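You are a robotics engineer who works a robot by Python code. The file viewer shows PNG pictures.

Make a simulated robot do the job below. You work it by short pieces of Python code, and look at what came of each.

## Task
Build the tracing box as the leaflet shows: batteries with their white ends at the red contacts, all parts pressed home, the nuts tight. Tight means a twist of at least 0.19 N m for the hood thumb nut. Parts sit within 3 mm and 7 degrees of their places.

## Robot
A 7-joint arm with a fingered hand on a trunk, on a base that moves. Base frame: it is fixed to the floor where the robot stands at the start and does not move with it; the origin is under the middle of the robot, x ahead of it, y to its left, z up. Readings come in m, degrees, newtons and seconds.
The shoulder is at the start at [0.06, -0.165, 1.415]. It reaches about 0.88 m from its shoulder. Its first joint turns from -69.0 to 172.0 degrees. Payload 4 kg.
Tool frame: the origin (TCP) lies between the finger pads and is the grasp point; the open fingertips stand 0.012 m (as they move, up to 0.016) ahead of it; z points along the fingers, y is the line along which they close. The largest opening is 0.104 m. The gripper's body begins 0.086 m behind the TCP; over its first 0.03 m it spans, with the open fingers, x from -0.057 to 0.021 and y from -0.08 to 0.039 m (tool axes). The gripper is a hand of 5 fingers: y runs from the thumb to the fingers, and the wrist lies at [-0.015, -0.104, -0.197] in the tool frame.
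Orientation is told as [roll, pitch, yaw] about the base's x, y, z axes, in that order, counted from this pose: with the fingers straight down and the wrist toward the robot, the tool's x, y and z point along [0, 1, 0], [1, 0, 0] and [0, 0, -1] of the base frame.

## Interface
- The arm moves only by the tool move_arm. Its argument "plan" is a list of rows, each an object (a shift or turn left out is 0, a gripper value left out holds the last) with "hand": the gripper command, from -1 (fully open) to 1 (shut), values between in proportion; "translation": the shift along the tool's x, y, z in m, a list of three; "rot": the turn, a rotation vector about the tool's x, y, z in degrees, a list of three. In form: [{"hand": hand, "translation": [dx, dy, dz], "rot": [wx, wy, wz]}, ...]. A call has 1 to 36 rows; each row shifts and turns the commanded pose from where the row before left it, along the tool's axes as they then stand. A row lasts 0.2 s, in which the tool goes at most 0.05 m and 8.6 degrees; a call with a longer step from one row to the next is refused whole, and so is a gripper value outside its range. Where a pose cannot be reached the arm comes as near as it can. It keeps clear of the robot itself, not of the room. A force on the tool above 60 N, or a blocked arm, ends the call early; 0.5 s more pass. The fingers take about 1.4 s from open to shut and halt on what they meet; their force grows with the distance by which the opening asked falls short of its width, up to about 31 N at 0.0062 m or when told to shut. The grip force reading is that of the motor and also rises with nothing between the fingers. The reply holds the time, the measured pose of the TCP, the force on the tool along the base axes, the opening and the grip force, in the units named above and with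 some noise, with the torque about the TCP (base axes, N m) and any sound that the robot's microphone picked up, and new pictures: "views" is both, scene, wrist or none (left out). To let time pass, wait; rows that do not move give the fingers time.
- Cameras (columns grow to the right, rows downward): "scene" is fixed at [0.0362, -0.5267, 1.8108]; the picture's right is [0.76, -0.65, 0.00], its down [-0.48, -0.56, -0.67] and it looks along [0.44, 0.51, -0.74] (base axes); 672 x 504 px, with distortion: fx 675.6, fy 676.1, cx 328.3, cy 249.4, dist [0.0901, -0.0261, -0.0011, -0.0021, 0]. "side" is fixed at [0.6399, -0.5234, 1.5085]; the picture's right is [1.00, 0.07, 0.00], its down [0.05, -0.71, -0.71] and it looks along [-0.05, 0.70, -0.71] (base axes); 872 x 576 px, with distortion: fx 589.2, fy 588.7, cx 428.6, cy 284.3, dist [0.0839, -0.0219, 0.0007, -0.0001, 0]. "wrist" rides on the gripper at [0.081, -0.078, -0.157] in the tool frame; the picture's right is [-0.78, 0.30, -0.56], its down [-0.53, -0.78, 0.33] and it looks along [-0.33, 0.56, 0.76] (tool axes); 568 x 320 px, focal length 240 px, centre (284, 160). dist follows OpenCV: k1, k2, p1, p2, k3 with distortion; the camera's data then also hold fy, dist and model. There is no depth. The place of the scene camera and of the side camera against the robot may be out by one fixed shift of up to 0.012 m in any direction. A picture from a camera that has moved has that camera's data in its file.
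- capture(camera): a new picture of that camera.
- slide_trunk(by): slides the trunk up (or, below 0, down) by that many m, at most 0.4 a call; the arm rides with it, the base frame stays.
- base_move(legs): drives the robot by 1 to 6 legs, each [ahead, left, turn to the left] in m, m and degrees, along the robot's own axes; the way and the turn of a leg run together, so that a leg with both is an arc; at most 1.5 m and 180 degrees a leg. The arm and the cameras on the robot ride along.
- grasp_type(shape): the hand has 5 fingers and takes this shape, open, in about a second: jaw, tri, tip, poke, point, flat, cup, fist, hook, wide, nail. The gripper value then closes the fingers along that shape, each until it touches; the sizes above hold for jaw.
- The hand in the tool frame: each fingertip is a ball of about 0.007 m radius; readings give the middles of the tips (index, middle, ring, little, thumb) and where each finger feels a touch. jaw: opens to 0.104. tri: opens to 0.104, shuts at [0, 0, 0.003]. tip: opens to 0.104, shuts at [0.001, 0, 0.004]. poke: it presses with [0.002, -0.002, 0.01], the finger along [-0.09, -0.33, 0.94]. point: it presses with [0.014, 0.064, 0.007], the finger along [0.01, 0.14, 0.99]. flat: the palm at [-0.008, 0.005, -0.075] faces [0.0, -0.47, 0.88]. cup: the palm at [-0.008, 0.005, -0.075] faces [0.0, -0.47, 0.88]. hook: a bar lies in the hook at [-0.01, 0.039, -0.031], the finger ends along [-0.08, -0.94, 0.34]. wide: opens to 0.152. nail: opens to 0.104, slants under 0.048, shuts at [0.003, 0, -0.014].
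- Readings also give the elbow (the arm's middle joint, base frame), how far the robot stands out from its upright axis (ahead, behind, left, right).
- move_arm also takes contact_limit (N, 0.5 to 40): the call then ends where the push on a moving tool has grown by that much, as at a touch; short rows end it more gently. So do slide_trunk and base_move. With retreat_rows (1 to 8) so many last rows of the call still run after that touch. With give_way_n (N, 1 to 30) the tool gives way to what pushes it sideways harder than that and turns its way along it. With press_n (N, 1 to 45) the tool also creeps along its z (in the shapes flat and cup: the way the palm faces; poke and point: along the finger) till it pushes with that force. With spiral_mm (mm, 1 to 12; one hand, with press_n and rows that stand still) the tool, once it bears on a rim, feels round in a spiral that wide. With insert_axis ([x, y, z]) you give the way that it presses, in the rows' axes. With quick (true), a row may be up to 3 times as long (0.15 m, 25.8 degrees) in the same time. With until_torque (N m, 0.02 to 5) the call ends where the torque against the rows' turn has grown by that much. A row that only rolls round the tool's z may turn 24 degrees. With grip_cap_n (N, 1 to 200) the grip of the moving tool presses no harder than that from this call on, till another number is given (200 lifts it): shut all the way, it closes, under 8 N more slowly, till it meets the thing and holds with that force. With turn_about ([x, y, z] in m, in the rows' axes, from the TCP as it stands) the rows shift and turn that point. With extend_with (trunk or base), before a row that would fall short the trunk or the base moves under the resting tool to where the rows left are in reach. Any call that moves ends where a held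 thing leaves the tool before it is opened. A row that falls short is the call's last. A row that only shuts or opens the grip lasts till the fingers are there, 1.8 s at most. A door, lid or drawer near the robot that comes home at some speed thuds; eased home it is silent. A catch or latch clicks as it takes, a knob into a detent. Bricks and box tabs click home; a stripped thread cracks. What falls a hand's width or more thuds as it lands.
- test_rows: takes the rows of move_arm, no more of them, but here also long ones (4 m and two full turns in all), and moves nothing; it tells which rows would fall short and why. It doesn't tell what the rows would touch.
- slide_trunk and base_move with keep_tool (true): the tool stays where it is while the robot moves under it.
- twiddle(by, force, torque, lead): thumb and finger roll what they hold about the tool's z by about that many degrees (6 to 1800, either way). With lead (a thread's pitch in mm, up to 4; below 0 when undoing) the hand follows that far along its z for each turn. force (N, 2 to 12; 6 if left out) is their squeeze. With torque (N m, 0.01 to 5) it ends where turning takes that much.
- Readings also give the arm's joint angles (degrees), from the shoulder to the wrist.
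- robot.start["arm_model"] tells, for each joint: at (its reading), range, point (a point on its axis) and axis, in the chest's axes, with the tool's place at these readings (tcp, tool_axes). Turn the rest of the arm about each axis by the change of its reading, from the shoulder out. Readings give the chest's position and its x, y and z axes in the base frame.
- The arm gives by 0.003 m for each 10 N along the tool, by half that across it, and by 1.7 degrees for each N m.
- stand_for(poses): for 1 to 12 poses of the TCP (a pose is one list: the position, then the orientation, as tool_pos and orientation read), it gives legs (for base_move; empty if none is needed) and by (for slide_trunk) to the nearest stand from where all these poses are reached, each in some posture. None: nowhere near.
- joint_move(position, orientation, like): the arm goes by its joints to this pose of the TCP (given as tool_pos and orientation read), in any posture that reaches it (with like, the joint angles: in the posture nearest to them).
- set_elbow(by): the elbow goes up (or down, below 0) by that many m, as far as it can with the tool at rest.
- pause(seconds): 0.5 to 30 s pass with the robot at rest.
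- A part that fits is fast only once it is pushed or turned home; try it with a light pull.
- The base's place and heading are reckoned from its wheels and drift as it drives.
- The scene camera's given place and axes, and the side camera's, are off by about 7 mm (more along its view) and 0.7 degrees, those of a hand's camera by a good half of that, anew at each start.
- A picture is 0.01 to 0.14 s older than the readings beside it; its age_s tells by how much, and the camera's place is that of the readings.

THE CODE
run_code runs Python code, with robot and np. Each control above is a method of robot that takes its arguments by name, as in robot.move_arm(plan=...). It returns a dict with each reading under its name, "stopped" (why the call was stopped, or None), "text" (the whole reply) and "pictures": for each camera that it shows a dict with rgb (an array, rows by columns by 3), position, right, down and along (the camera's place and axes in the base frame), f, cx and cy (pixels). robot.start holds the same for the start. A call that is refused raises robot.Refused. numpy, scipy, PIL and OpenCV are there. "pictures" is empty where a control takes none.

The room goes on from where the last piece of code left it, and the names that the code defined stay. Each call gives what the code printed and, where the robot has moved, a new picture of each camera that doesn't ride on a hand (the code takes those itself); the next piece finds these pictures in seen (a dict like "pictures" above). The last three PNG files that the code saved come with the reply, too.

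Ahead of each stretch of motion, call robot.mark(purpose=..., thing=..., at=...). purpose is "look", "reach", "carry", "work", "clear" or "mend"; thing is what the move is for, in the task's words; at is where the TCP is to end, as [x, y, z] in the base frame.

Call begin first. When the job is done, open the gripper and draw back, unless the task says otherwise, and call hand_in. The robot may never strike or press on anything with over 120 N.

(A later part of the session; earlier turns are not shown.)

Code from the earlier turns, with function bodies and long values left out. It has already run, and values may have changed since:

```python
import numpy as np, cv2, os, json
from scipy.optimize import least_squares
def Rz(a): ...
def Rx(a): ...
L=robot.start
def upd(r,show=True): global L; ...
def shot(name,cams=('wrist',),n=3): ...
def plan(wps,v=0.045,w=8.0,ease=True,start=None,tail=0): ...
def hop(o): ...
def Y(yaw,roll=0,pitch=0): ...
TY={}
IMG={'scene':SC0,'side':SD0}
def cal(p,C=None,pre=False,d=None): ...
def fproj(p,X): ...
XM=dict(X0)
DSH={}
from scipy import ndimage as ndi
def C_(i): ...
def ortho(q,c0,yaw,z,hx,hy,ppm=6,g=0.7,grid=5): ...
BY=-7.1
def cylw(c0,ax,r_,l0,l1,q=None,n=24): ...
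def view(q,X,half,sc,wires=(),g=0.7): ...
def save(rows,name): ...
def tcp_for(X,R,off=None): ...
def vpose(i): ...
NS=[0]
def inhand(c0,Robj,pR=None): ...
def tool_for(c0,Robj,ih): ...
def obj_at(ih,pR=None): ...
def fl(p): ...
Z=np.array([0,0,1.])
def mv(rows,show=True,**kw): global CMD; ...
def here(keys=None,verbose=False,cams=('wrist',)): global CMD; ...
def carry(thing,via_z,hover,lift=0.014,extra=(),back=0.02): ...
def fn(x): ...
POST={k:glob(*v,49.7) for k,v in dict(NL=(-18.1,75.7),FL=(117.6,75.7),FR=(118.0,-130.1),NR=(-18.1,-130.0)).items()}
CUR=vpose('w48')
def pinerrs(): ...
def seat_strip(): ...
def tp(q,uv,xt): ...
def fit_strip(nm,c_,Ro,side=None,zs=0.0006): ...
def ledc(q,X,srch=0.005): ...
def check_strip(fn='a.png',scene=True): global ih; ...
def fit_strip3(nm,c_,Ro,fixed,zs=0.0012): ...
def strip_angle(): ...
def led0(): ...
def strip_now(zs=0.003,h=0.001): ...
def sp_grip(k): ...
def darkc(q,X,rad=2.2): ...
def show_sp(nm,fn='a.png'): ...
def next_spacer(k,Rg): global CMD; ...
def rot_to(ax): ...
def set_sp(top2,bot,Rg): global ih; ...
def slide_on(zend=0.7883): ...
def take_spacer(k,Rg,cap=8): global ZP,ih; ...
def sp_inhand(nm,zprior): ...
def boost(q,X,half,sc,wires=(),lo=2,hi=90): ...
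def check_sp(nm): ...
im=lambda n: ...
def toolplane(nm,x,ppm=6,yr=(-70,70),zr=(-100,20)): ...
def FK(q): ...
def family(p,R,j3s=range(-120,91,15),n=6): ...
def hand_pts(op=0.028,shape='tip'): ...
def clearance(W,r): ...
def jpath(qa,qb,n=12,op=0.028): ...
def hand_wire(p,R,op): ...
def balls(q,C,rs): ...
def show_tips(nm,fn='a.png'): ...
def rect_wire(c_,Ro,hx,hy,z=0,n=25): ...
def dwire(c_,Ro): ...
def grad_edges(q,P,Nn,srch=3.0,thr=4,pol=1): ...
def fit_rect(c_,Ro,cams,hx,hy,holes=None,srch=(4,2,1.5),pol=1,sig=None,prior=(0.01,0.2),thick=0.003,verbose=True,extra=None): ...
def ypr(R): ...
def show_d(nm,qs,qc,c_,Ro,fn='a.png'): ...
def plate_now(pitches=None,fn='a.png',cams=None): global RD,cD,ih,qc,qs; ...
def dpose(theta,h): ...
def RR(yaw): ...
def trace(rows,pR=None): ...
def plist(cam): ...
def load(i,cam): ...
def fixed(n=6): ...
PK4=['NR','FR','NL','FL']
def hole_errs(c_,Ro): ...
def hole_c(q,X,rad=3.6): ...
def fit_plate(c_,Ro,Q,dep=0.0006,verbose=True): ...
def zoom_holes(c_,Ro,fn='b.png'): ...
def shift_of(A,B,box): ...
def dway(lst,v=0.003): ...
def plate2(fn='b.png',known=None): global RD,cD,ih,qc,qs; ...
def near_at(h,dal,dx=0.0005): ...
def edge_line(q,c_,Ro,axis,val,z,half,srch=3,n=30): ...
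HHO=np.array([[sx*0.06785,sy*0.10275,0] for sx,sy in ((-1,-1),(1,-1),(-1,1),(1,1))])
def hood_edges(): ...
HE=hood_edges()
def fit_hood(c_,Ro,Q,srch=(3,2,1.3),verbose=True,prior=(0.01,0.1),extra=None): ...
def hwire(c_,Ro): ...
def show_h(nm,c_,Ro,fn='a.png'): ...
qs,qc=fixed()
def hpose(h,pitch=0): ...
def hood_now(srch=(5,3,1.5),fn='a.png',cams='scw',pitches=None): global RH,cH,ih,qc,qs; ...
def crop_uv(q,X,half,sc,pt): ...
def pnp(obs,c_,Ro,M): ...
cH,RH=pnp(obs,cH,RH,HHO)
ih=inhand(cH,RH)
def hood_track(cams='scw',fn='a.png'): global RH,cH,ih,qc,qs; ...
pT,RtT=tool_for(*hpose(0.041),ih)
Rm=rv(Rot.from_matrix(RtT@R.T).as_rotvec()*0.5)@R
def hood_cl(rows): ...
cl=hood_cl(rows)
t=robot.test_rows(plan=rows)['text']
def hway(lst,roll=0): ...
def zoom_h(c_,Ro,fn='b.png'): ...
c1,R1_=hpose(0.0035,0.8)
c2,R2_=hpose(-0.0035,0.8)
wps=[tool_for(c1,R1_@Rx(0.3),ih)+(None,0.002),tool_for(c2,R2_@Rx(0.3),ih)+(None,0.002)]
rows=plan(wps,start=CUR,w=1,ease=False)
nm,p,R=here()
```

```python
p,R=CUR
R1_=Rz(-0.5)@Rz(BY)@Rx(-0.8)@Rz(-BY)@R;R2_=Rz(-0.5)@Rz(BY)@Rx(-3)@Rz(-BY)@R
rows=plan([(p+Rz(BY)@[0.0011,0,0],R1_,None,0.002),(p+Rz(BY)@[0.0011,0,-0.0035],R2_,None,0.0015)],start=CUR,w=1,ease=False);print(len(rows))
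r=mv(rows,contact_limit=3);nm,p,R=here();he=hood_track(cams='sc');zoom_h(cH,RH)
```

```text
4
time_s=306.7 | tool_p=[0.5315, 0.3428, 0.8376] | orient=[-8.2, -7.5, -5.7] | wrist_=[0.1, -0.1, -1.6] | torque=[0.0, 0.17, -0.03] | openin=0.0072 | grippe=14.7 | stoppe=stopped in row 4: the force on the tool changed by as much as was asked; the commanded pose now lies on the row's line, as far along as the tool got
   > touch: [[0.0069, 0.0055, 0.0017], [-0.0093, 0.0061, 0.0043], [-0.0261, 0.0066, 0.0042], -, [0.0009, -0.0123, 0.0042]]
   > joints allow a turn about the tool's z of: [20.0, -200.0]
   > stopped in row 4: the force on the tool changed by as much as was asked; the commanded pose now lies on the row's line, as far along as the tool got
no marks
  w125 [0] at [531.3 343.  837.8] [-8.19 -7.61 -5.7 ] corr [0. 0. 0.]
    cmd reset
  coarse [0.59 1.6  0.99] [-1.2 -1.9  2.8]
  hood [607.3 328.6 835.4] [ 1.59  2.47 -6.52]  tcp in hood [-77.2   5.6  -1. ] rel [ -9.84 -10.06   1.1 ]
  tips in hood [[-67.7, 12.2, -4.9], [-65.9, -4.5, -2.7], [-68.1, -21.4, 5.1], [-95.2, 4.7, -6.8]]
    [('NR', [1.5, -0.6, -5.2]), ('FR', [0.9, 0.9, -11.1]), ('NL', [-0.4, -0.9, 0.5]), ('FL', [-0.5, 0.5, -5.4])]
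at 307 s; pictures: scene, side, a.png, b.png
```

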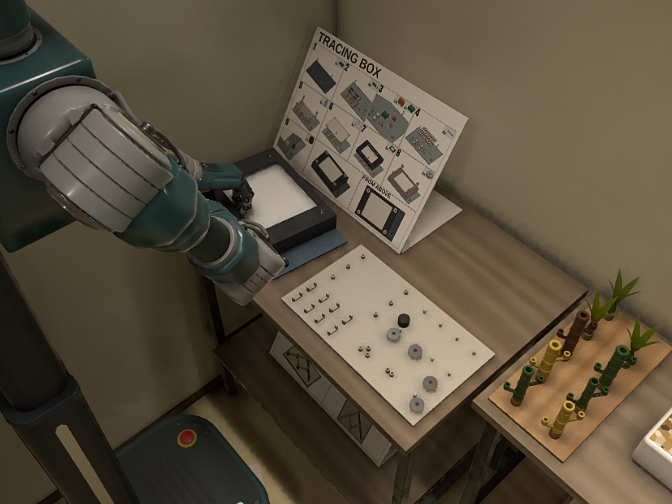

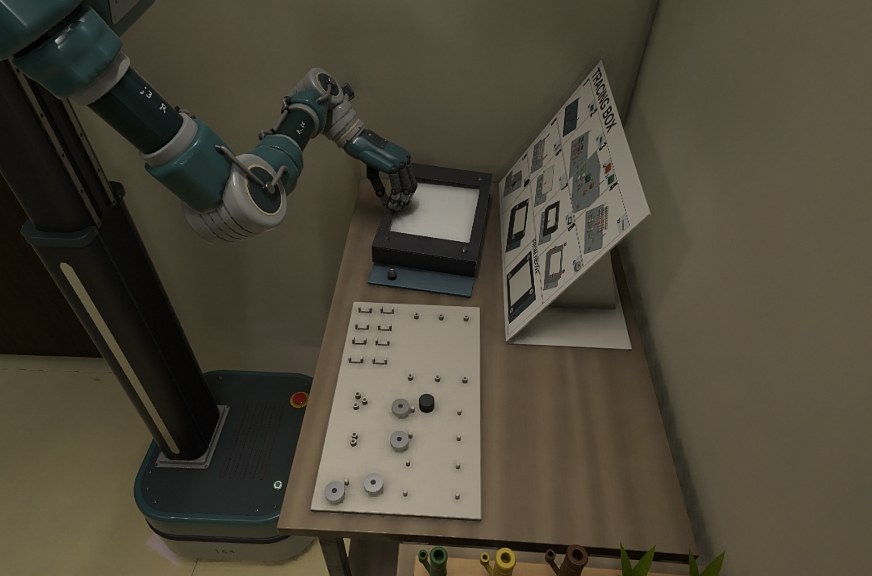

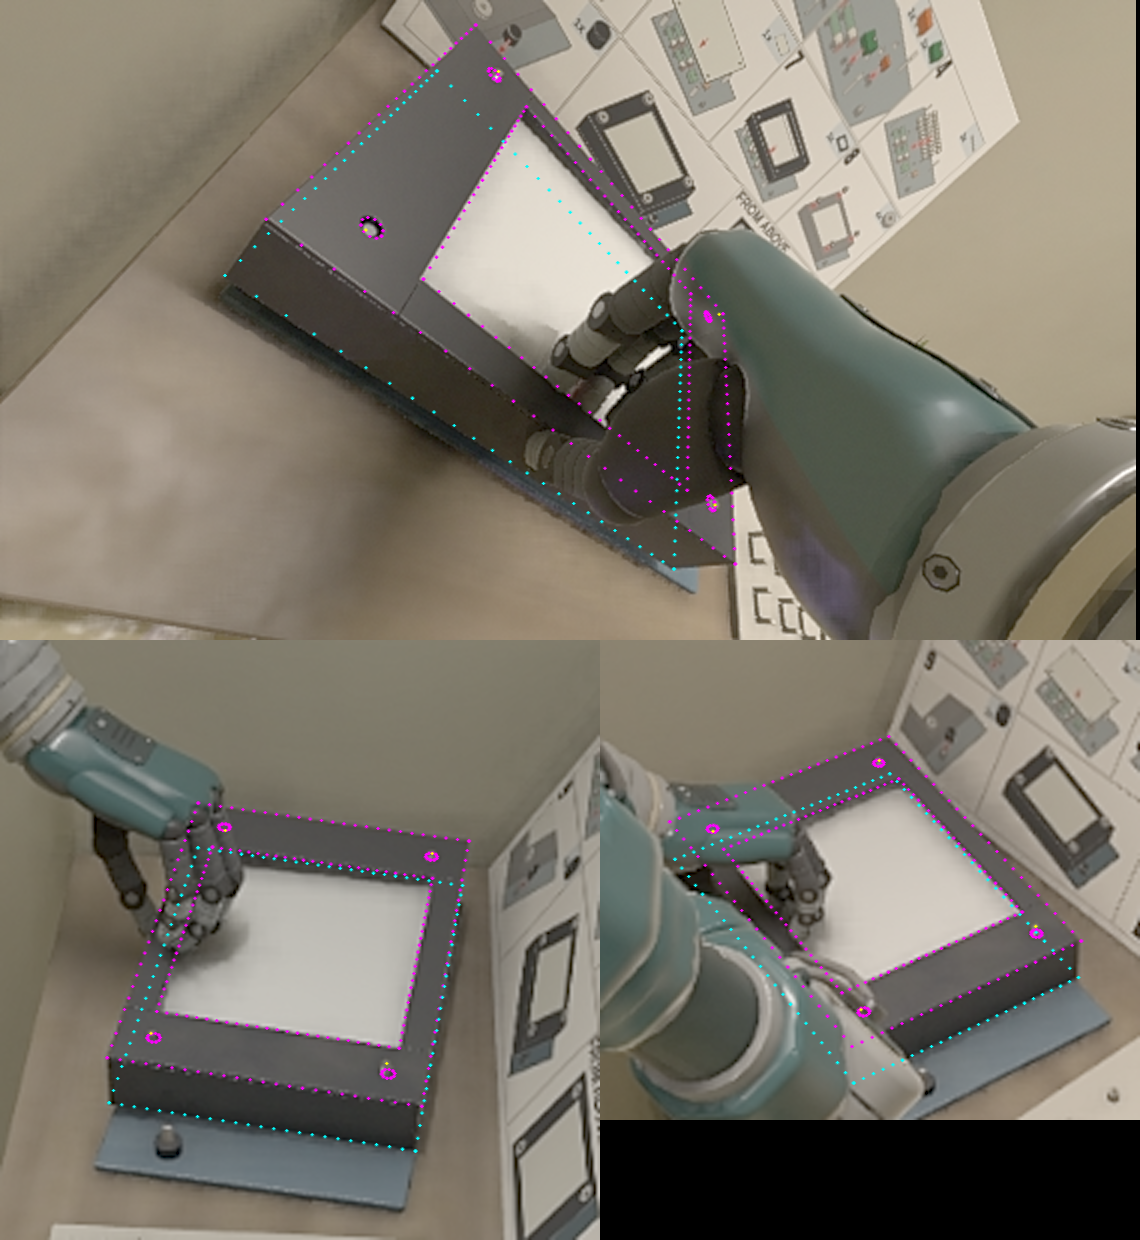

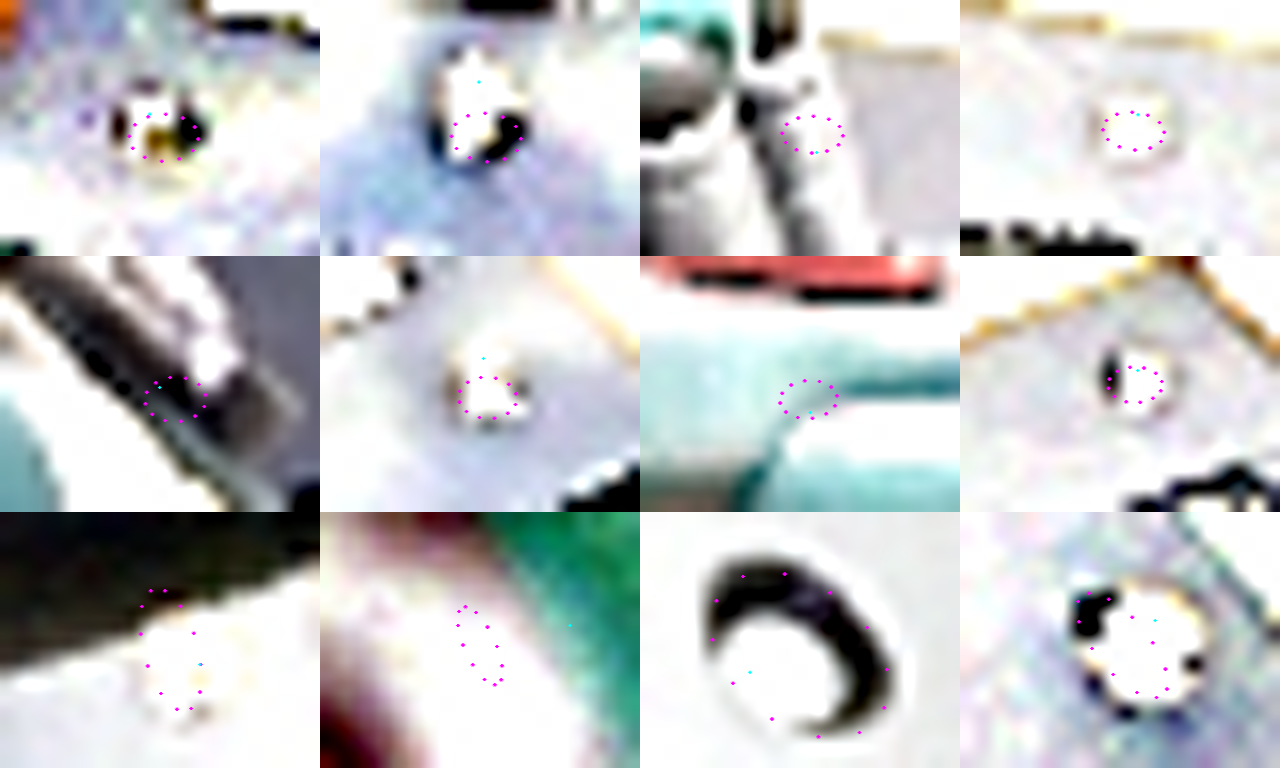

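```python
p,R=CUR;robot.mark(purpose='clear',thing='hood',at=fl(p+Z*0.03));CMD=None
rows=[{'hand':hop(0.022)},{'hand':hop(0.034)}];HAND=hop(0.034)
rows+=plan([(p+Z*0.008,R,None,0.008),(p+np.array([0.004,-0.012,0.034]),Y(-4,-3,-3),None,0.015)],start=(p,R),ease=False)
r=mv(rows);nm,p,R=here()
qs,qc=fixed();cH,RH=fit_hood(*hpose(-0.0127),[qs,qc],(3,2,1.3));print(cH,ypr(RH),[np.round(Rz(BY).T@(cH+RH@h-POST[k])*1000,1) for h,k in zip(HHO,PK4)]);show_h(nm,cH,RH)
rows_=[]
for n_ in ('w111','w110','w96'):
    rows_.append([view(C_(n_),XM[k]-Z*0.005,30,6,[cylw(XM[k],-Z,0.012,0,0.0127,C_(n_))],g=0.9) for k in ('n1','n2','n3','knob')])
rows_.append([view(qs,XM[k]-Z*0.005,18,10,[cylw(XM[k],-Z,0.012,0,0.0127,qs)],g=0.9) for k in ('n1','n2','n3','n4')])
save(rows_,'b.png')
```

```text
time_s=309.4 | tool_p=[0.5342, 0.3307, 0.8746] | orient=[-3.6, -3.0, -4.2] | wrist_=[-0.2, 0.3, -0.5] | torque=[-0.03, 0.02, 0.01] | openin=0.0339 | grippe=0.0 | stoppe=None
   > joints allow a turn about the tool's z of: [40.0, -260.0]
no marks
  w126 [0] at [533.8 331.5 873.6] [-3.53 -2.99 -4.07] corr [0. 0. 0.]
    cmd reset
  hoodfit [ 0.63 -0.46  0.11] [0.27 0.23 0.42]  si.topy-1:13/+0.29 si.topx-1:22/-0.05 si.topy+1:20/-0.07 si.winy-1:24/-0.06 si.winx-1:8/+0.50 si.winy+1:20/-0.19 si.winx+1:24/+0.23 si.boty-1:17/-0.45 sc.topy-1:10/+0.42 sc.topx-1:2/+0.80 sc.topy+1:9/-0.13 sc.topx+1:19/+0.15 sc.winy-1:21/-0.18 sc.winx-1:4/+0.31 sc.winy+1:20/+0.04 sc.winx+1:24/+0.07 sc.boty-1:18/-0.09 sc.botx-1:4/+0.22
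[0.607  0.3285 0.8281] [ 0.24  0.26 -6.68] [array([  1.1,  -0.6, -10. ]), array([  0.7,   0.4, -10.6]), array([-0.4, -0.8, -9.1]), array([-0.4,  0.1, -9.8])]
at 309 s; pictures: scene, side, a.png, b.png
```

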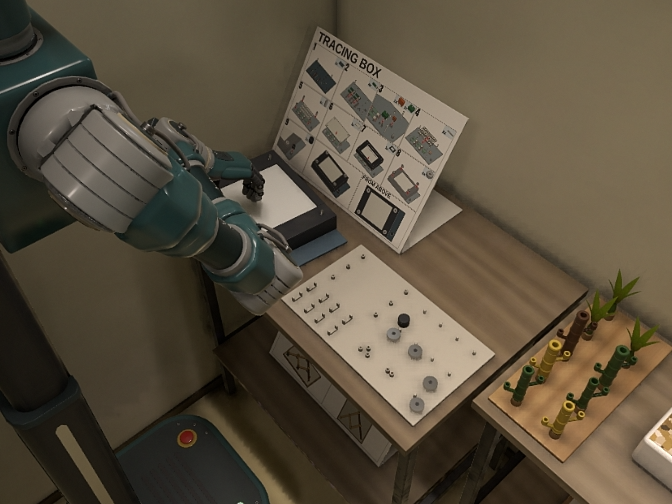

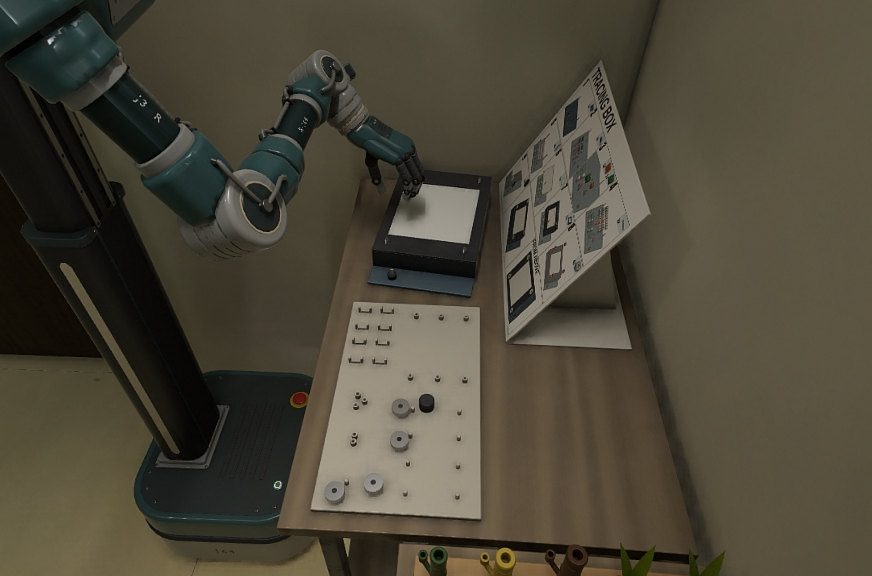

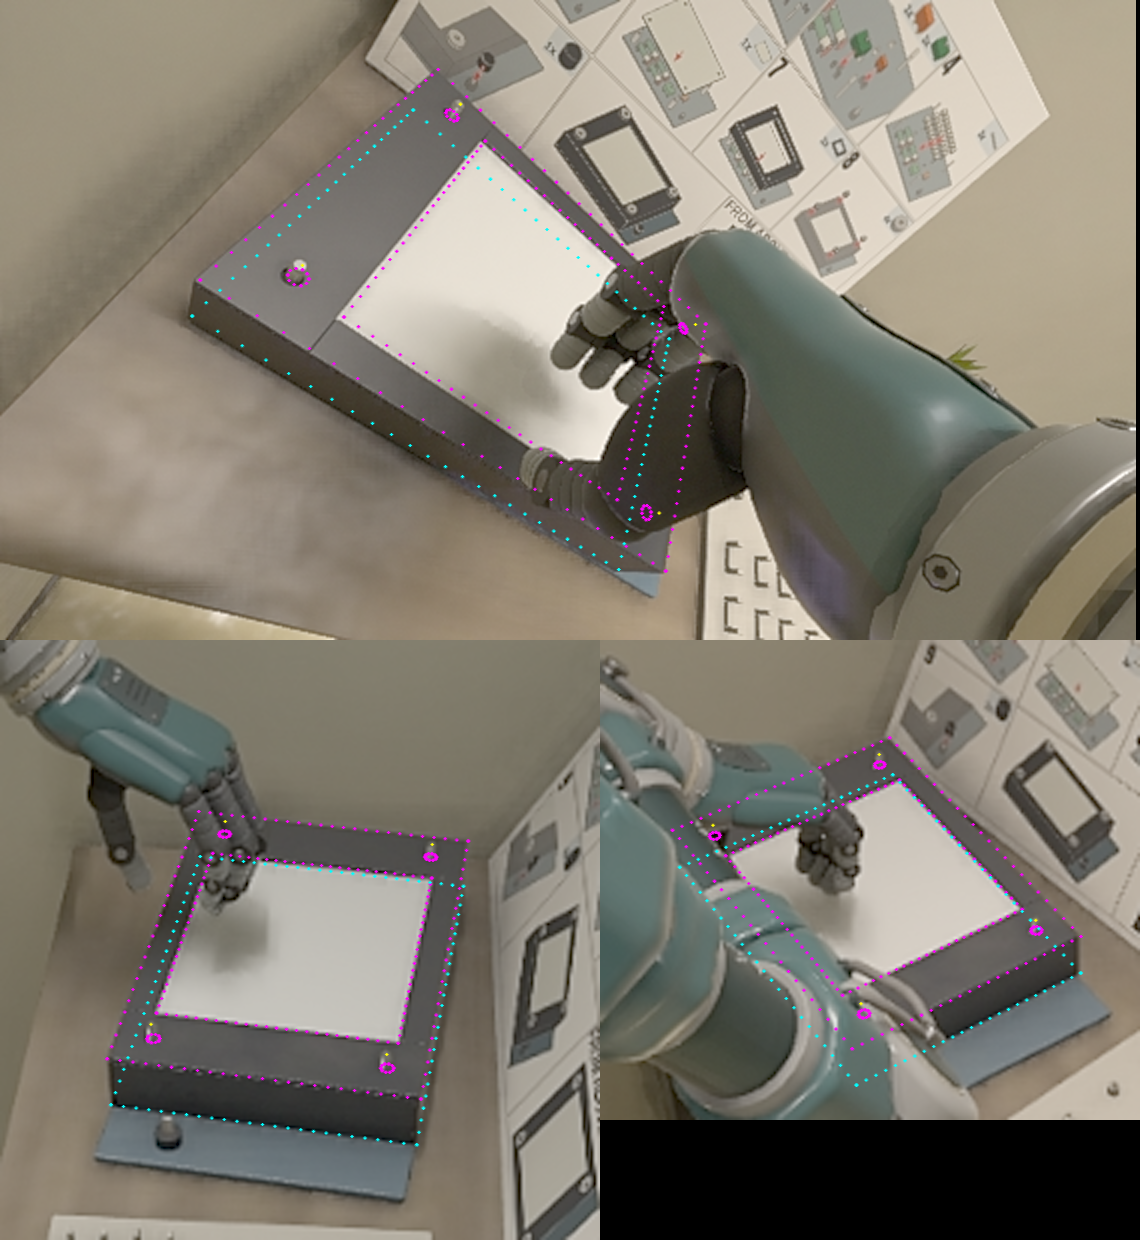

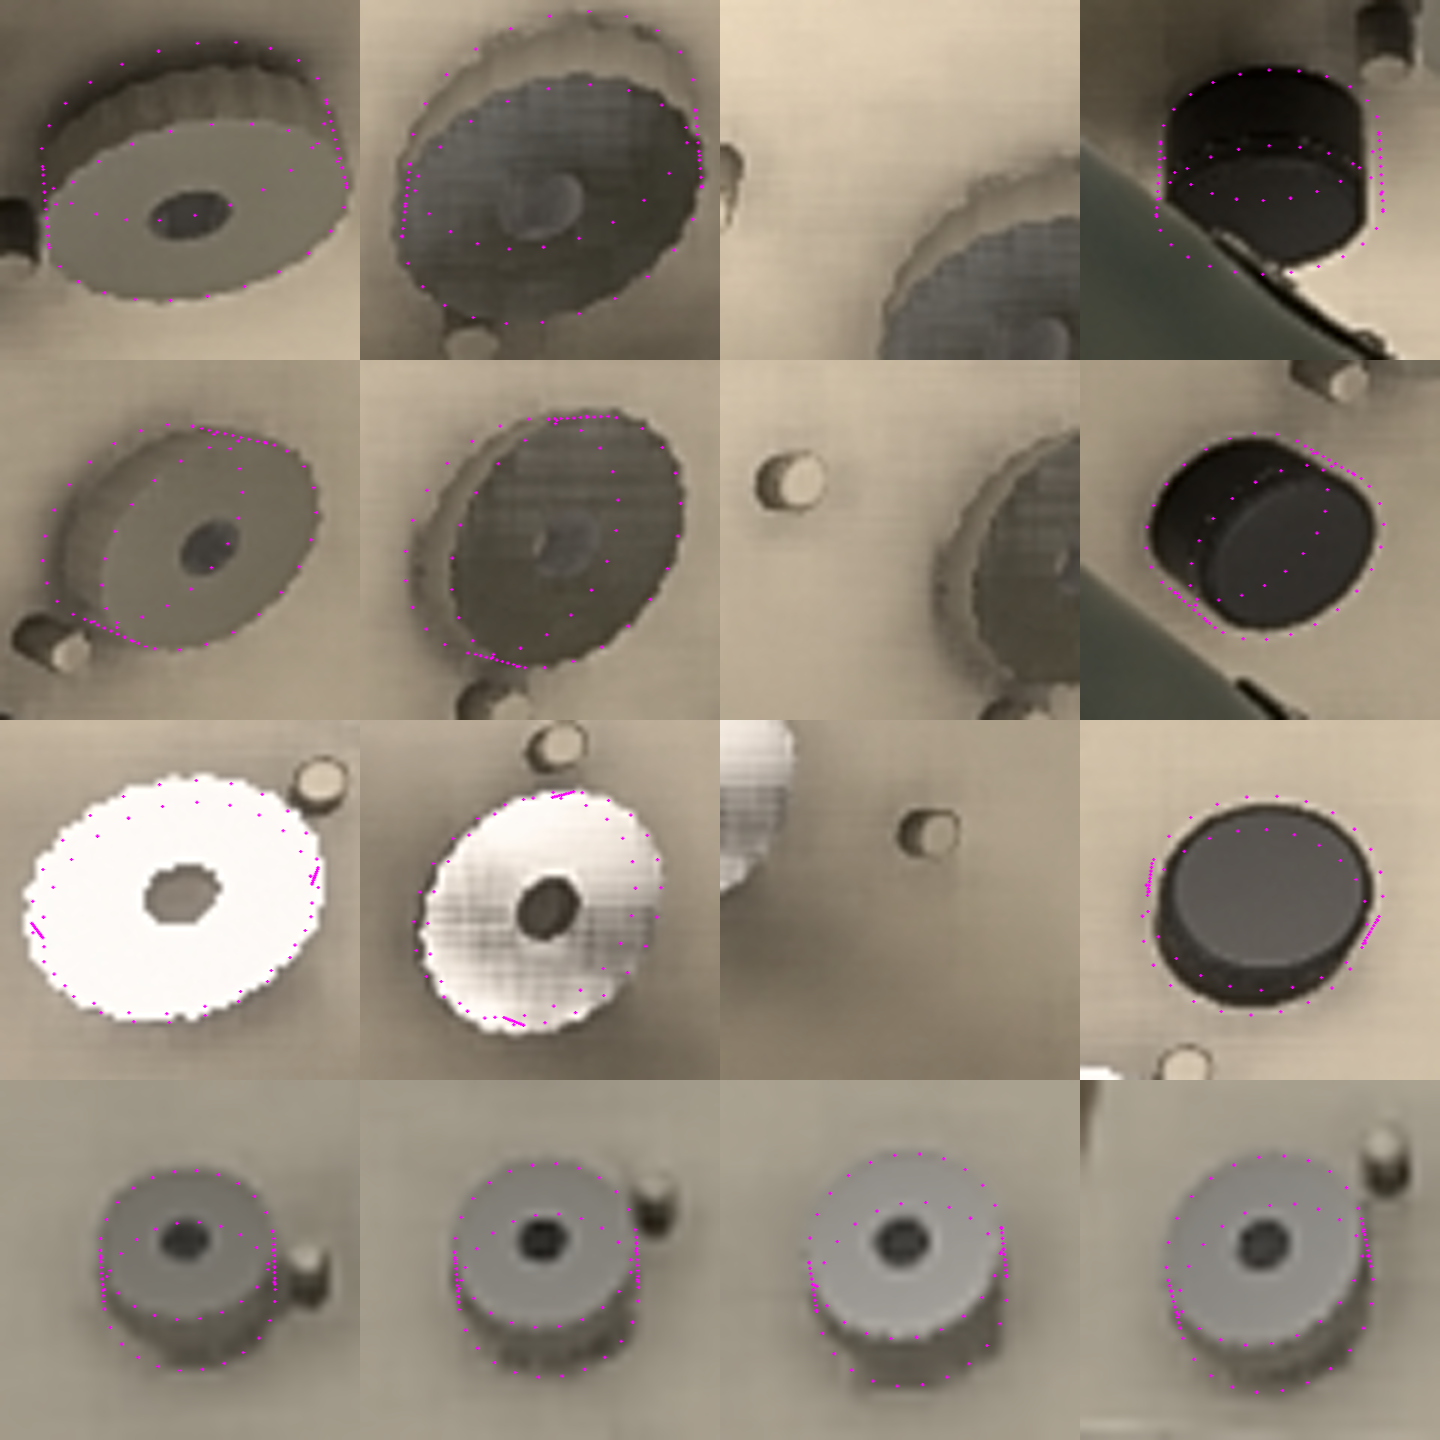

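```python
X0=np.array([0.56,-0.13,0.797])
A=ortho(qs,X0,0,0.797,75,95,6,g=0.8,grid=10)
save([[A]],'a.png')
for n_ in ('w106',):
    save([[ortho(C_(n_),X0,0,0.797,75,95,6,g=0.9,grid=10)]],'b.png')
print(XM['knob'],XM['shaft'])
```

```text
[ 0.6158 -0.0647  0.8022] [0.5398 0.1904 0.8054]
at 309 s; pictures: a.png, b.png
```

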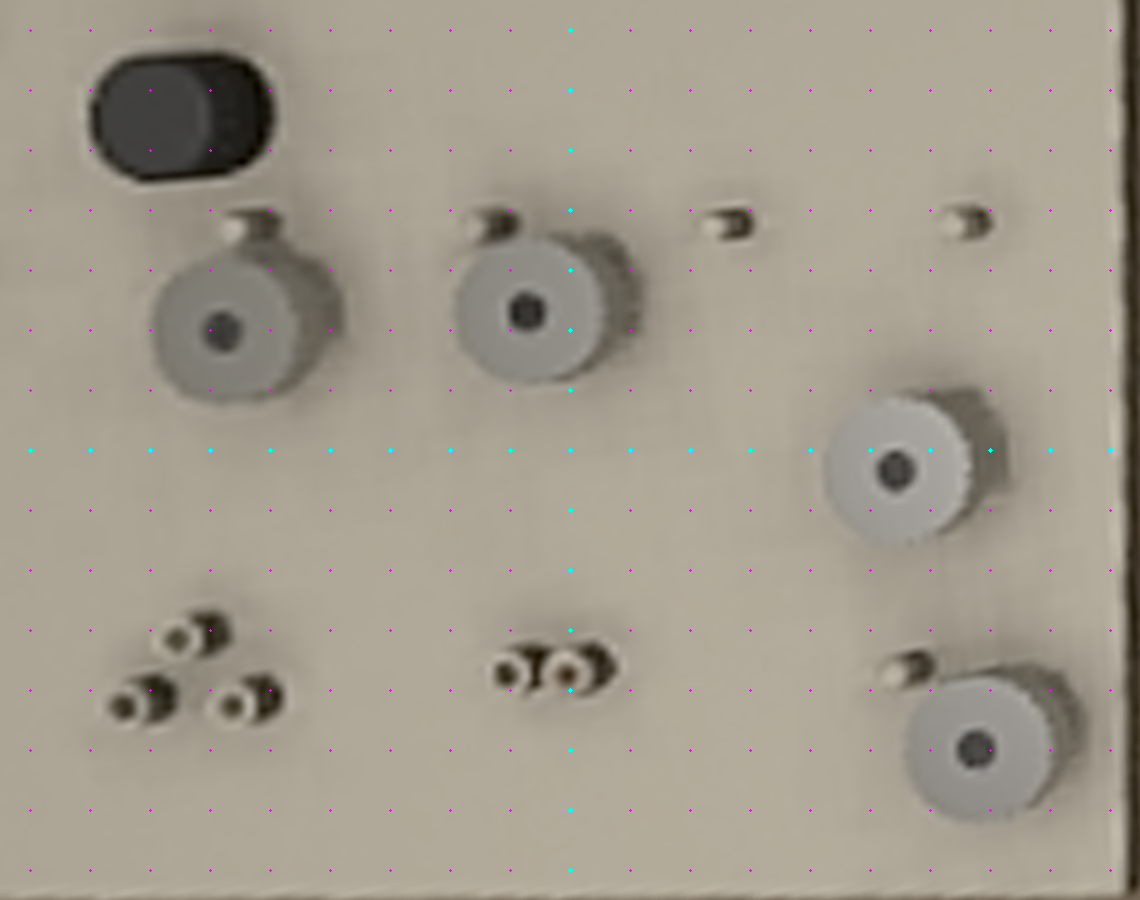

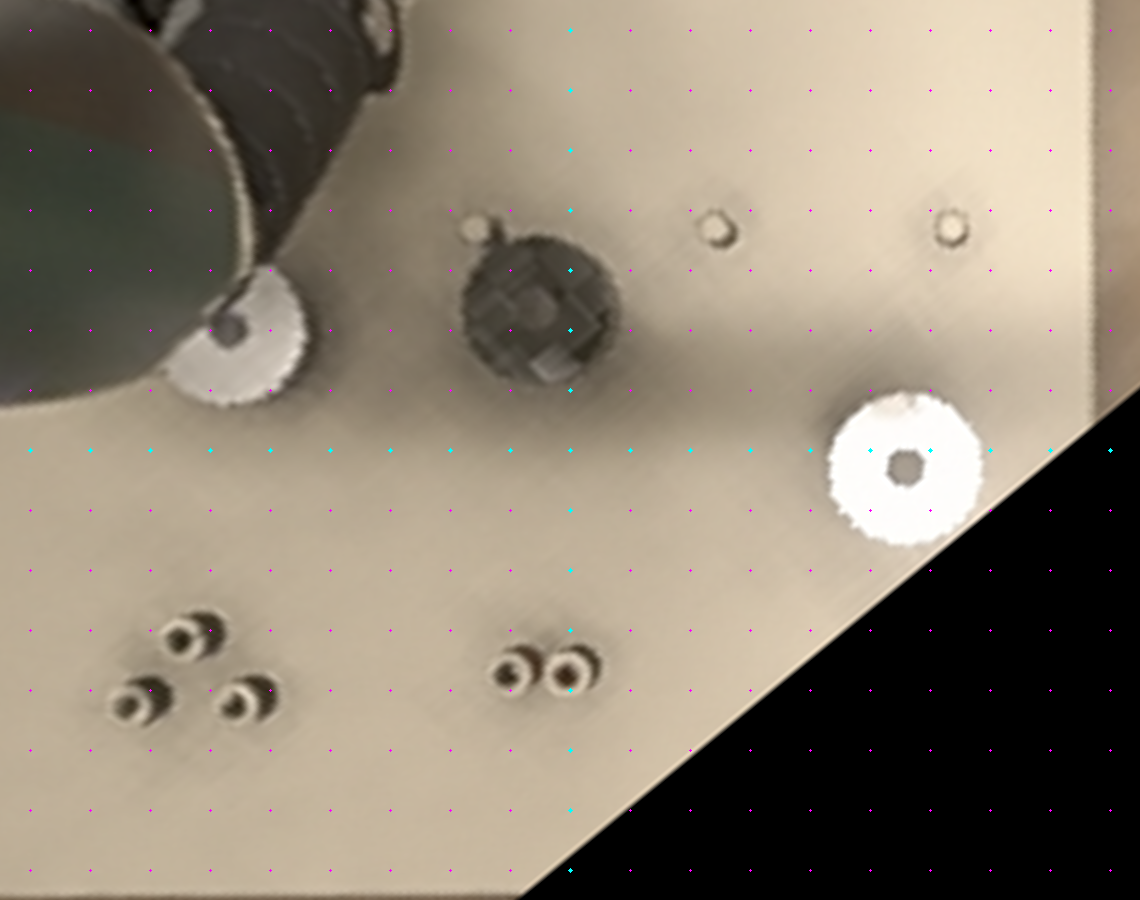

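```python
NR_=0.0122;NH=0.0127;PINCH=np.array([0.0005,0,0.0037])
def nut_grip(k): return XM[k]-Z*0.0033
Rg=Y(-35);c0=nut_grip('n3');pg=tcp_for(c0,Rg);p,R=CUR
robot.mark(purpose='reach',thing='thumb nut',at=fl(pg))
rows=plan([(np.r_[pg[0]-0.003,pg[1]+0.05,0.866],Rg,-1,0.045),(np.r_[pg[:2],0.845],Rg,-1,0.03)],start=CUR);print(robot.test_rows(plan=rows)['text'])
mv(rows,show=False);upd(robot.grasp_type(shape='tip'));HAND=-1.0
here()
mv(plan([(pg+Z*0.024,Rg,hop(0.035),0.0035),(pg+Z*0.017,Rg,None,0.007)],start=CUR,ease=False,tail=1));nm,p,R=here();print((p-pg)*1000,L['fingertips'],L['joint angles'])
def nwire(top,ax,q): return np.vstack([cylw(top,-np.asarray(ax),NR_,0,0.0085,q,32),cylw(top,ax,0.003,0,0,None,10)])
q=C_(nm);save([[view(q,c0,(80,55),7,[nwire(XM['n3'],Z,q)],g=0.8)]],'a.png')
```

```text
every row is in reach
fingertips at the last pose, as now bent (base frame): [[0.583, -0.196, 0.838], [0.573, -0.21, 0.838], [0.564, -0.223, 0.842], [0.556, -0.237, 0.854], [0.54, -0.174, 0.839]]
time_s=313.7 | tool_p=[0.559, -0.1862, 0.842] | orient=[0.0, 0.4, -34.7] | wrist_=[0.0, -0.2, 0.6] | torque=[-0.01, 0.01, -0.01] | openin=0.096 | grippe=0.1 | stoppe=None
  w127 [2] at [ 559.9 -184.4  842.3] [  0.11   0.29 -34.66] corr [ 0.7  1.1 -0.3]
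    act-cmd [ 2.9  1.9 -2.7] [0.26 0.18 0.34]
time_s=316.2 | tool_p=[0.5563, -0.1896, 0.8181] | orient=[0.0, -0.1, -35.2] | wrist_=[-0.2, 0.2, -1.2] | torque=[0.01, -0.01, 0.01] | openin=0.033 | grippe=0.0 | stoppe=None
   > joints allow a turn about the tool's z of: [130.0, -50.0]
  w128 [2] at [ 557.  -187.9  817.2] [  0.07  -0.13 -35.16] corr [ 0.1  1.1 -0.6]
    act-cmd [ 2.9  0.5 -2.4] [0.24 0.03 0.19]
[ 0.0794 -1.5322 17.3217] [[0.0015, 0.0194, 0.0031], [-0.0095, -0.004, -0.0478], [-0.0251, -0.0072, -0.0556], [-0.0358, -0.0074, -0.0636], [0.0004, -0.0227, 0.003]] [13.5, 67.4, -60.1, 103.2, 6.1, -55.3, 102.2]
at 316 s; pictures: scene, side, a.png
```

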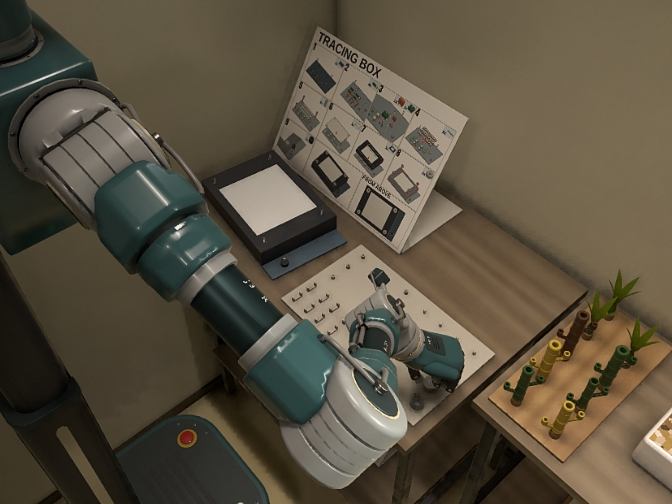

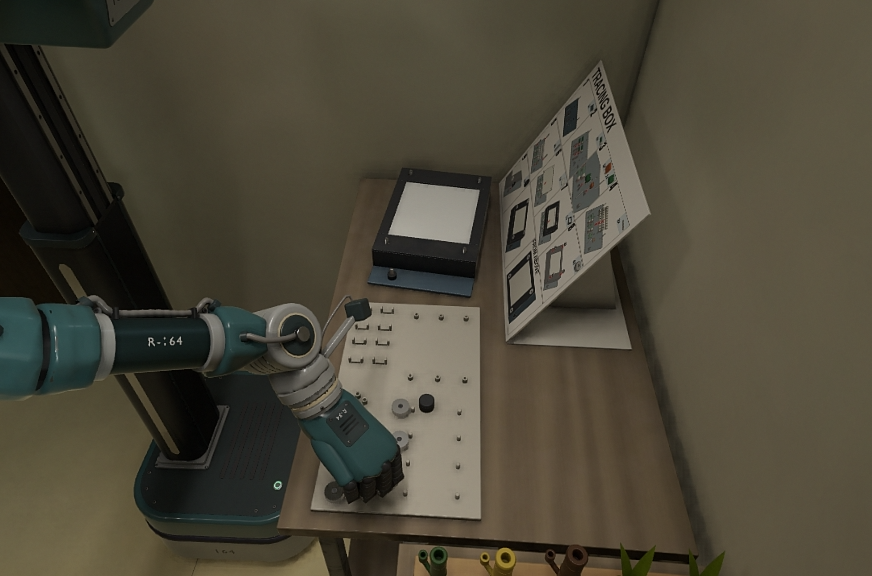

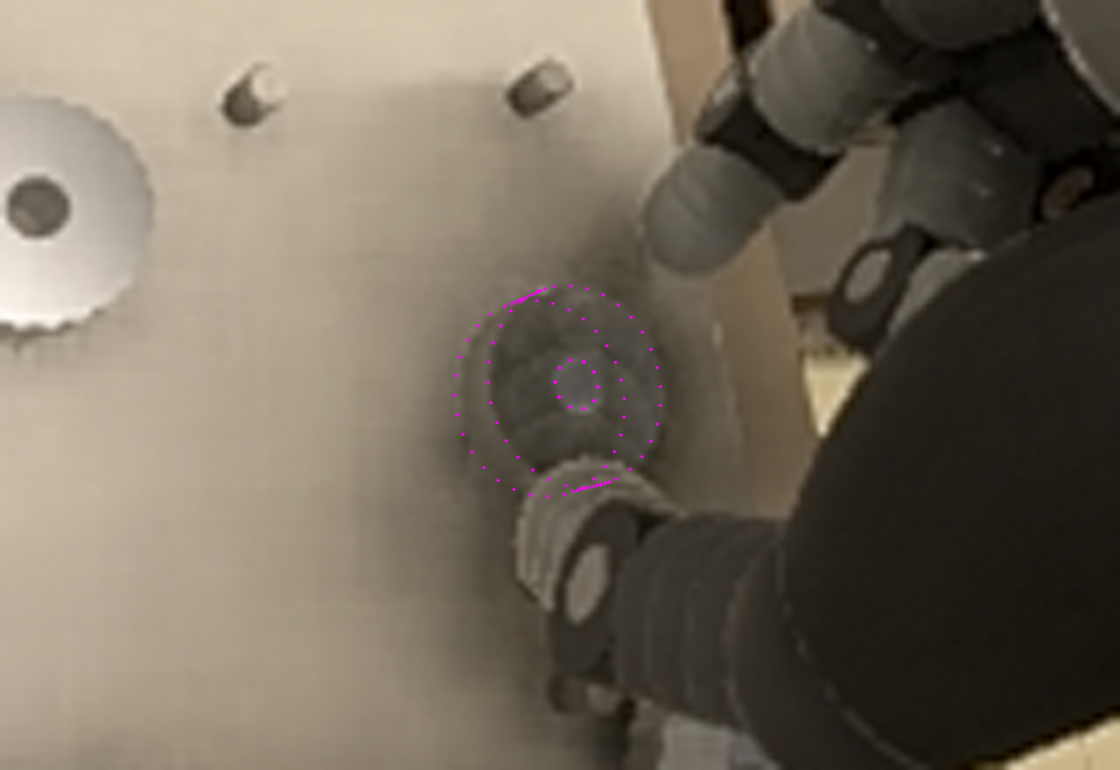

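```python
def fit_nut(nm,top,ax,fitz=False,dbg=False,srch=2.0):
    """top centre from the rim of the top face and the bore, at given height and axis"""
    q=C_(nm);A=np.asarray(q['rgb'],np.float32);Lg=np.log(A+15);p,R=CUR;top=np.array(top,float)
    e1=np.cross(ax,[0.3,0.5,0.1]);e1/=np.linalg.norm(e1);e2=np.cross(ax,e1)
    th=np.linspace(0,2*np.pi,72,endpoint=False);D=np.outer(np.cos(th),e1)+np.outer(np.sin(th),e2);dt=D@R
    vis=(dt[:,1]>-0.62)
    def score(d):
        c_=top+d[0]*e1+d[1]*e2;s=0
        for r_,m,w,dr in ((NR_,vis,1,0.0007),(0.003,np.ones(72,bool),0.7,0.0006)):
            a=fproj(q,c_+D[m]*(r_-dr));b=fproj(q,c_+D[m]*(r_+dr))
            df=np.array([ndi.map_coordinates(Lg[...,k],a[:,::-1].T,order=1)-ndi.map_coordinates(Lg[...,k],b[:,::-1].T,order=1) for k in range(3)])
            s+=w*np.sqrt(np.linalg.norm(df,axis=0)).mean()
        return s
    g=np.arange(-srch,srch+0.01,0.4)/1000;best=max((score((a,b)),a,b) for a in g for b in g)
    g=np.arange(-0.4,0.41,0.1)/1000;best=max((score((best[1]+a,best[2]+b)),best[1]+a,best[2]+b) for a in g for b in g)
    return top+best[1]*e1+best[2]*e2
def take_nut(k,Rg,cap=7):
    global ih
    top=fit_nut(f'w{NS[0]}',XM[k],Z);print('  nut seen at',np.round((top-XM[k])*1000,2));TY.pop(k,None)
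    pg=tcp_for(top-Z*0.0033,Rg);r=mv(plan([(pg+Z*0.012,Rg,hop(0.039),0.003),(pg,Rg,None,0.005)],start=CUR,ease=False),contact_limit=3);print(L['fingertips'][0],L['fingertips'][4])
    if r['stopped']: here();return None
    mv([{'hand':1.0}],grip_cap_n=cap);nm,p,R=here();print(L['fingertips'][0],L['fingertips'][4])
    t2=fit_nut(nm,top,Z,srch=3.2);ih=inhand(t2,Rg@Y(0).T);print('  moved',np.round((t2-top)*1000,2),'in hand',np.round(ih[0]*1000,2))
    q=C_(nm);save([[boost(q,t2,(30,24),11,[nwire(t2,Z,q)]),boost(q,t2,(30,24),11)]],'b.png');return nm
nm=take_nut('n3',Y(-35))
```

```text
nut seen at [-0.65 -0.31  0.  ]
time_s=317.6 | tool_p=[0.5572, -0.1882, 0.8005] | orient=[-0.1, -0.1, -35.2] | wrist_=[0.6, -0.3, 1.0] | torque=[0.0, 0.02, -0.02] | openin=0.0388 | grippe=0.1 | stoppe=None
   > touch: [-, -, -, -, [0.0037, -0.0308, 0.0119]]
   > joints allow a turn about the tool's z of: [140.0, -340.0]
[0.0001, 0.0261, 0.0033] [0.0003, -0.0261, 0.0022]
time_s=319.3 | tool_p=[0.5555, -0.1886, 0.8] | orient=[-0.1, -0.1, -35.2] | wrist_=[0.0, -0.6, 0.9] | torque=[0.0, -0.02, -0.03] | openin=0.0231 | grippe=7.0 | stoppe=None
   > mean force: [0.0, 0.09, 0.44]
   > touch: [[0.0002, 0.0137, 0.0041], -, -, -, [0.0012, -0.0112, 0.003]]
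   > joints allow a turn about the tool's z of: [140.0, -340.0]
  w129 [2] at [ 556.5 -186.8  799.4] [ -0.01  -0.14 -35.14] corr [ 0.4  1.5 -0.4]
    act-cmd [ 3.1  0.4 -2.9] [ 0.15 -0.07  0.04]
[0.0, 0.0181, 0.0036] [0.0003, -0.0174, 0.0039]
  moved [ 1.73 -0.22  0.  ] in hand [ 1.36  1.28 -0.12]
at 319 s; pictures: scene, side, b.png
```

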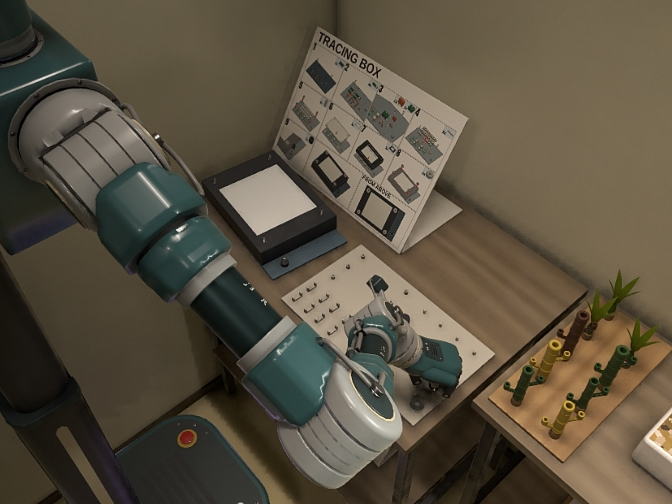

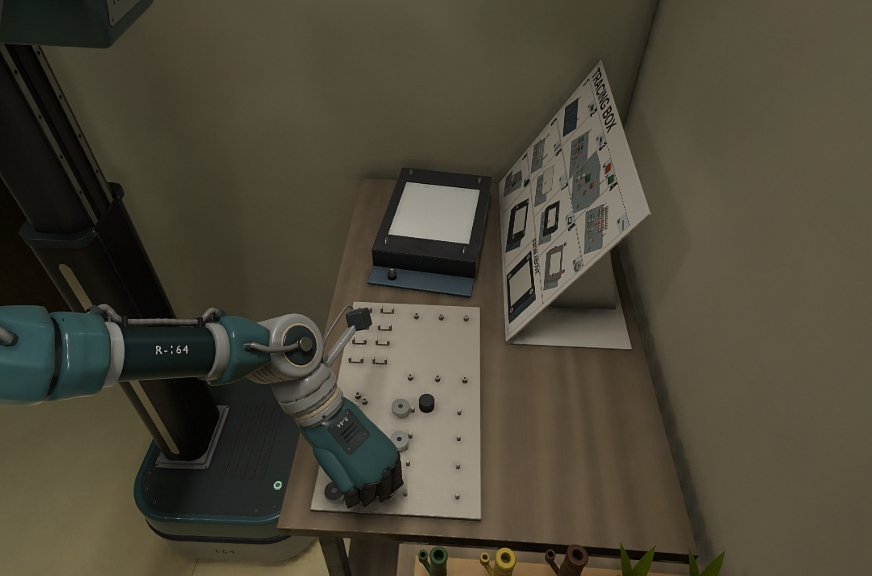

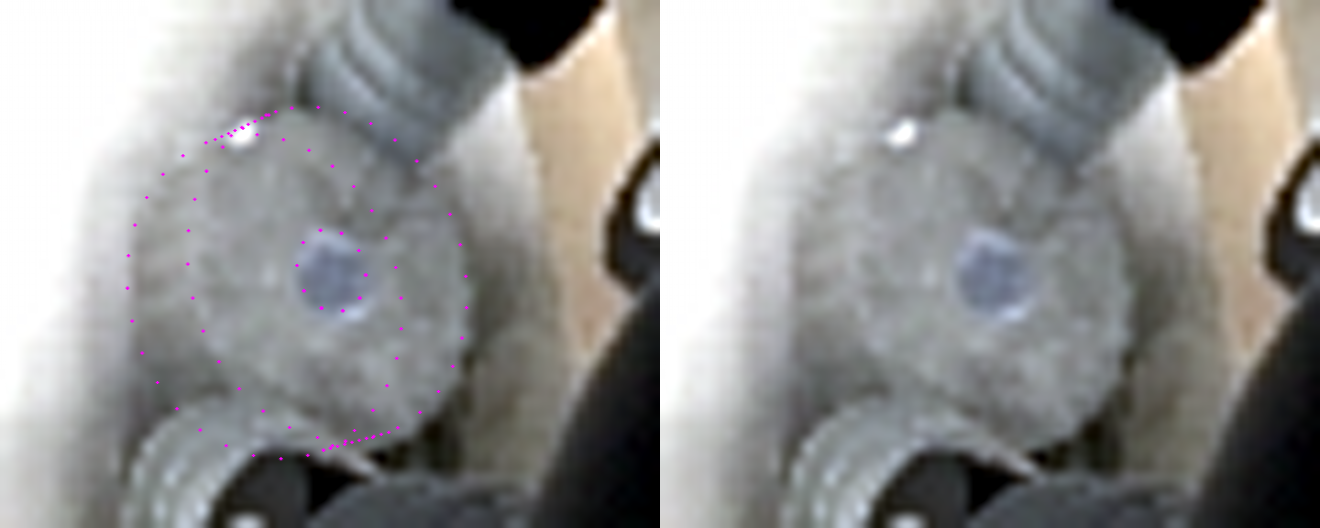

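```python
qs,qc=fixed(10);cH,RH=fit_hood(cH,RH,[qs,qc],(2,1.3),extra=lambda c,R:np.r_[R[2,:2]/0.0005]);print(cH,ypr(RH),[np.round(Rz(BY).T@(cH+RH@h-POST[k])*1000,1) for h,k in zip(HHO,PK4)])
qsH,qcH=qs,qc
def locate_hood(nm,sp=0.0012,sr=0.1):
    global CUR
    x=DSH[nm].copy()
    for sch in (3,1.5):
        q=C_(nm);ob=[]
        for P,n,tg,kind,lab in HE:
            P=np.vstack([P[0]+(P[-1]-P[0])*t for t in np.linspace(0,1,50)])
            d_=RH.T@(q['position']-(cH+RH@P[25]));fac=d_@n/d_[2];Pl=P
            if kind=='top' and fac>-0.02: continue
            if kind=='bot' and fac<0.1: continue
            if kind=='win' and fac>0: Pl=P-[0,0,0.0027]
            Pw=Pl@RH.T+cH;g=grad_edges(q,Pw,(RH@n,RH@tg),sch,pol=0,thr=8)
            if len(g)>4: ob.append((Pw[[a[0] for a in g]],np.array([a[1] for a in g]),np.array([a[2] for a in g]),kind+lab))
        fn=lambda d:np.r_[np.concatenate([((fproj(cal(IMG[nm],None,False,d),P)-U)*N).sum(1)/0.6 for P,U,N,_ in ob]),d[:3]/sp,d[3:]/np.radians(sr)]
        r_=least_squares(fn,x,x_scale=0.001,loss='cauchy',f_scale=1.0);x=r_.x;DSH[nm]=x
    i=0;s_=''
    for P,U,N,lab in ob: f=r_.fun[i:i+len(P)]*0.6;i+=len(P);s_+=f" {lab}:{(np.abs(f)<0.6).sum()}/{np.median(f):+.2f}"
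    CUR=vpose(nm);print('  by hood',np.round(x[:3]*1000,1),np.round(np.degrees(x[3:]),2),s_,np.round(CUR[0]*1000,1))
def check_nut(nm,key,fn='a.png'):
    global ih
    c_,Ro=obj_at(ih);t2=fit_nut(nm,c_,Ro[:,2],srch=1.6);print('  in-hand drift',np.round(CUR[1].T@(t2-c_)*1000,2));ih=inhand(t2,Ro);c_=t2
    print('  nut bottom - tip',np.round(Rz(BY).T@(c_-Ro[:,2]*NH-POST[key])*1000,2))
    q=C_(nm);q['rgb']=shot('tmp',('wrist',),8)['wrist']['rgb'];qs,qc=fixed(8)
    W=lambda qq:[nwire(c_,Ro[:,2],qq),cylw(POST[key],-Z,0.0027,0,0.01,qq,12)]
    X=(c_+POST[key])/2
    save([[boost(q,X,(32,24),11,W(q)),boost(q,X,(32,24),11)],[boost(qs,X,(13,16),13,W(qs),hi=99),boost(qs,X,(13,16),13,hi=99),boost(qc,X,(13,16),13,W(qc),hi=99),boost(qc,X,(13,16),13,hi=99)]],fn)
key='FR';seat=POST[key]+Z*NH;Rseat=Rz(-10)
ih=(ih[0]-np.array([0.0003,0.0002,0]),ih[1])
nm,e_=carry('thumb nut',0.876,0.016,lift=0.016,back=0.015)
locate_hood(nm);check_nut(nm,key);show_h(nm,cH,RH,'b.png')
```

```text
hoodfit [-0.39  0.39 -0.42] [-0.03 -0.26  0.01]  si.topy-1:12/+0.30 si.topx-1:24/+0.03 si.topy+1:24/-0.09 si.winy-1:24/-0.07 si.winx-1:23/+0.37 si.winy+1:24/-0.08 si.winx+1:12/+0.47 si.boty-1:22/-0.36 sc.topy-1:15/+0.42 sc.topx-1:23/+0.15 sc.topy+1:24/-0.07 sc.topx+1:20/-0.03 sc.winy-1:24/-0.06 sc.winx-1:20/+0.45 sc.winy+1:24/+0.05 sc.winx+1:24/+0.27 sc.boty-1:24/-0.20 sc.botx-1:1/-1.02
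[0.6067 0.3289 0.8276] [ 0.24 -0.   -6.68] [array([  0.7,  -0.3, -10.7]), array([  0.3,   0.8, -10.7]), array([-0.8, -0.5, -9.9]), array([-0.8,  0.5, -9.9])]
time_s=322.8 | tool_p=[0.6579, 0.2164, 0.8654] | orient=[-0.1, -0.1, -10.1] | wrist_=[-0.4, 0.1, 0.2] | torque=[0.01, 0.0, 0.01] | openin=0.0222 | grippe=7.1 | stoppe=None
   > touch: [[0.0, 0.0129, 0.004], -, -, -, [0.0002, -0.0116, 0.0028]]
   > joints allow a turn about the tool's z of: [90.0, -210.0]
no marks
  w130 [0] at [658.8 216.5 865.5] [ -0.2   -0.08 -10.03] corr [0. 0. 0.]
    act-cmd [ 1.1 -0.6 -2.8] [-0.02  0.02  0.15]
  err [-1.58 -1.09 14.96] [-0.17  0.09  0.11]
  by hood [-9.2 -0.1  3.8] [ 0.62 -1.54  0.39]  topy-1:19/-0.02 topx+1:39/+0.11 winy-1:35/-0.11 winx+1:50/+0.03 [654.5 218.5 870. ]
  in-hand drift [-0.13 -0.48 -0.  ]
  nut bottom - tip [-6.29  0.41 19.55]
at 323 s; pictures: scene, side, a.png, b.png
```

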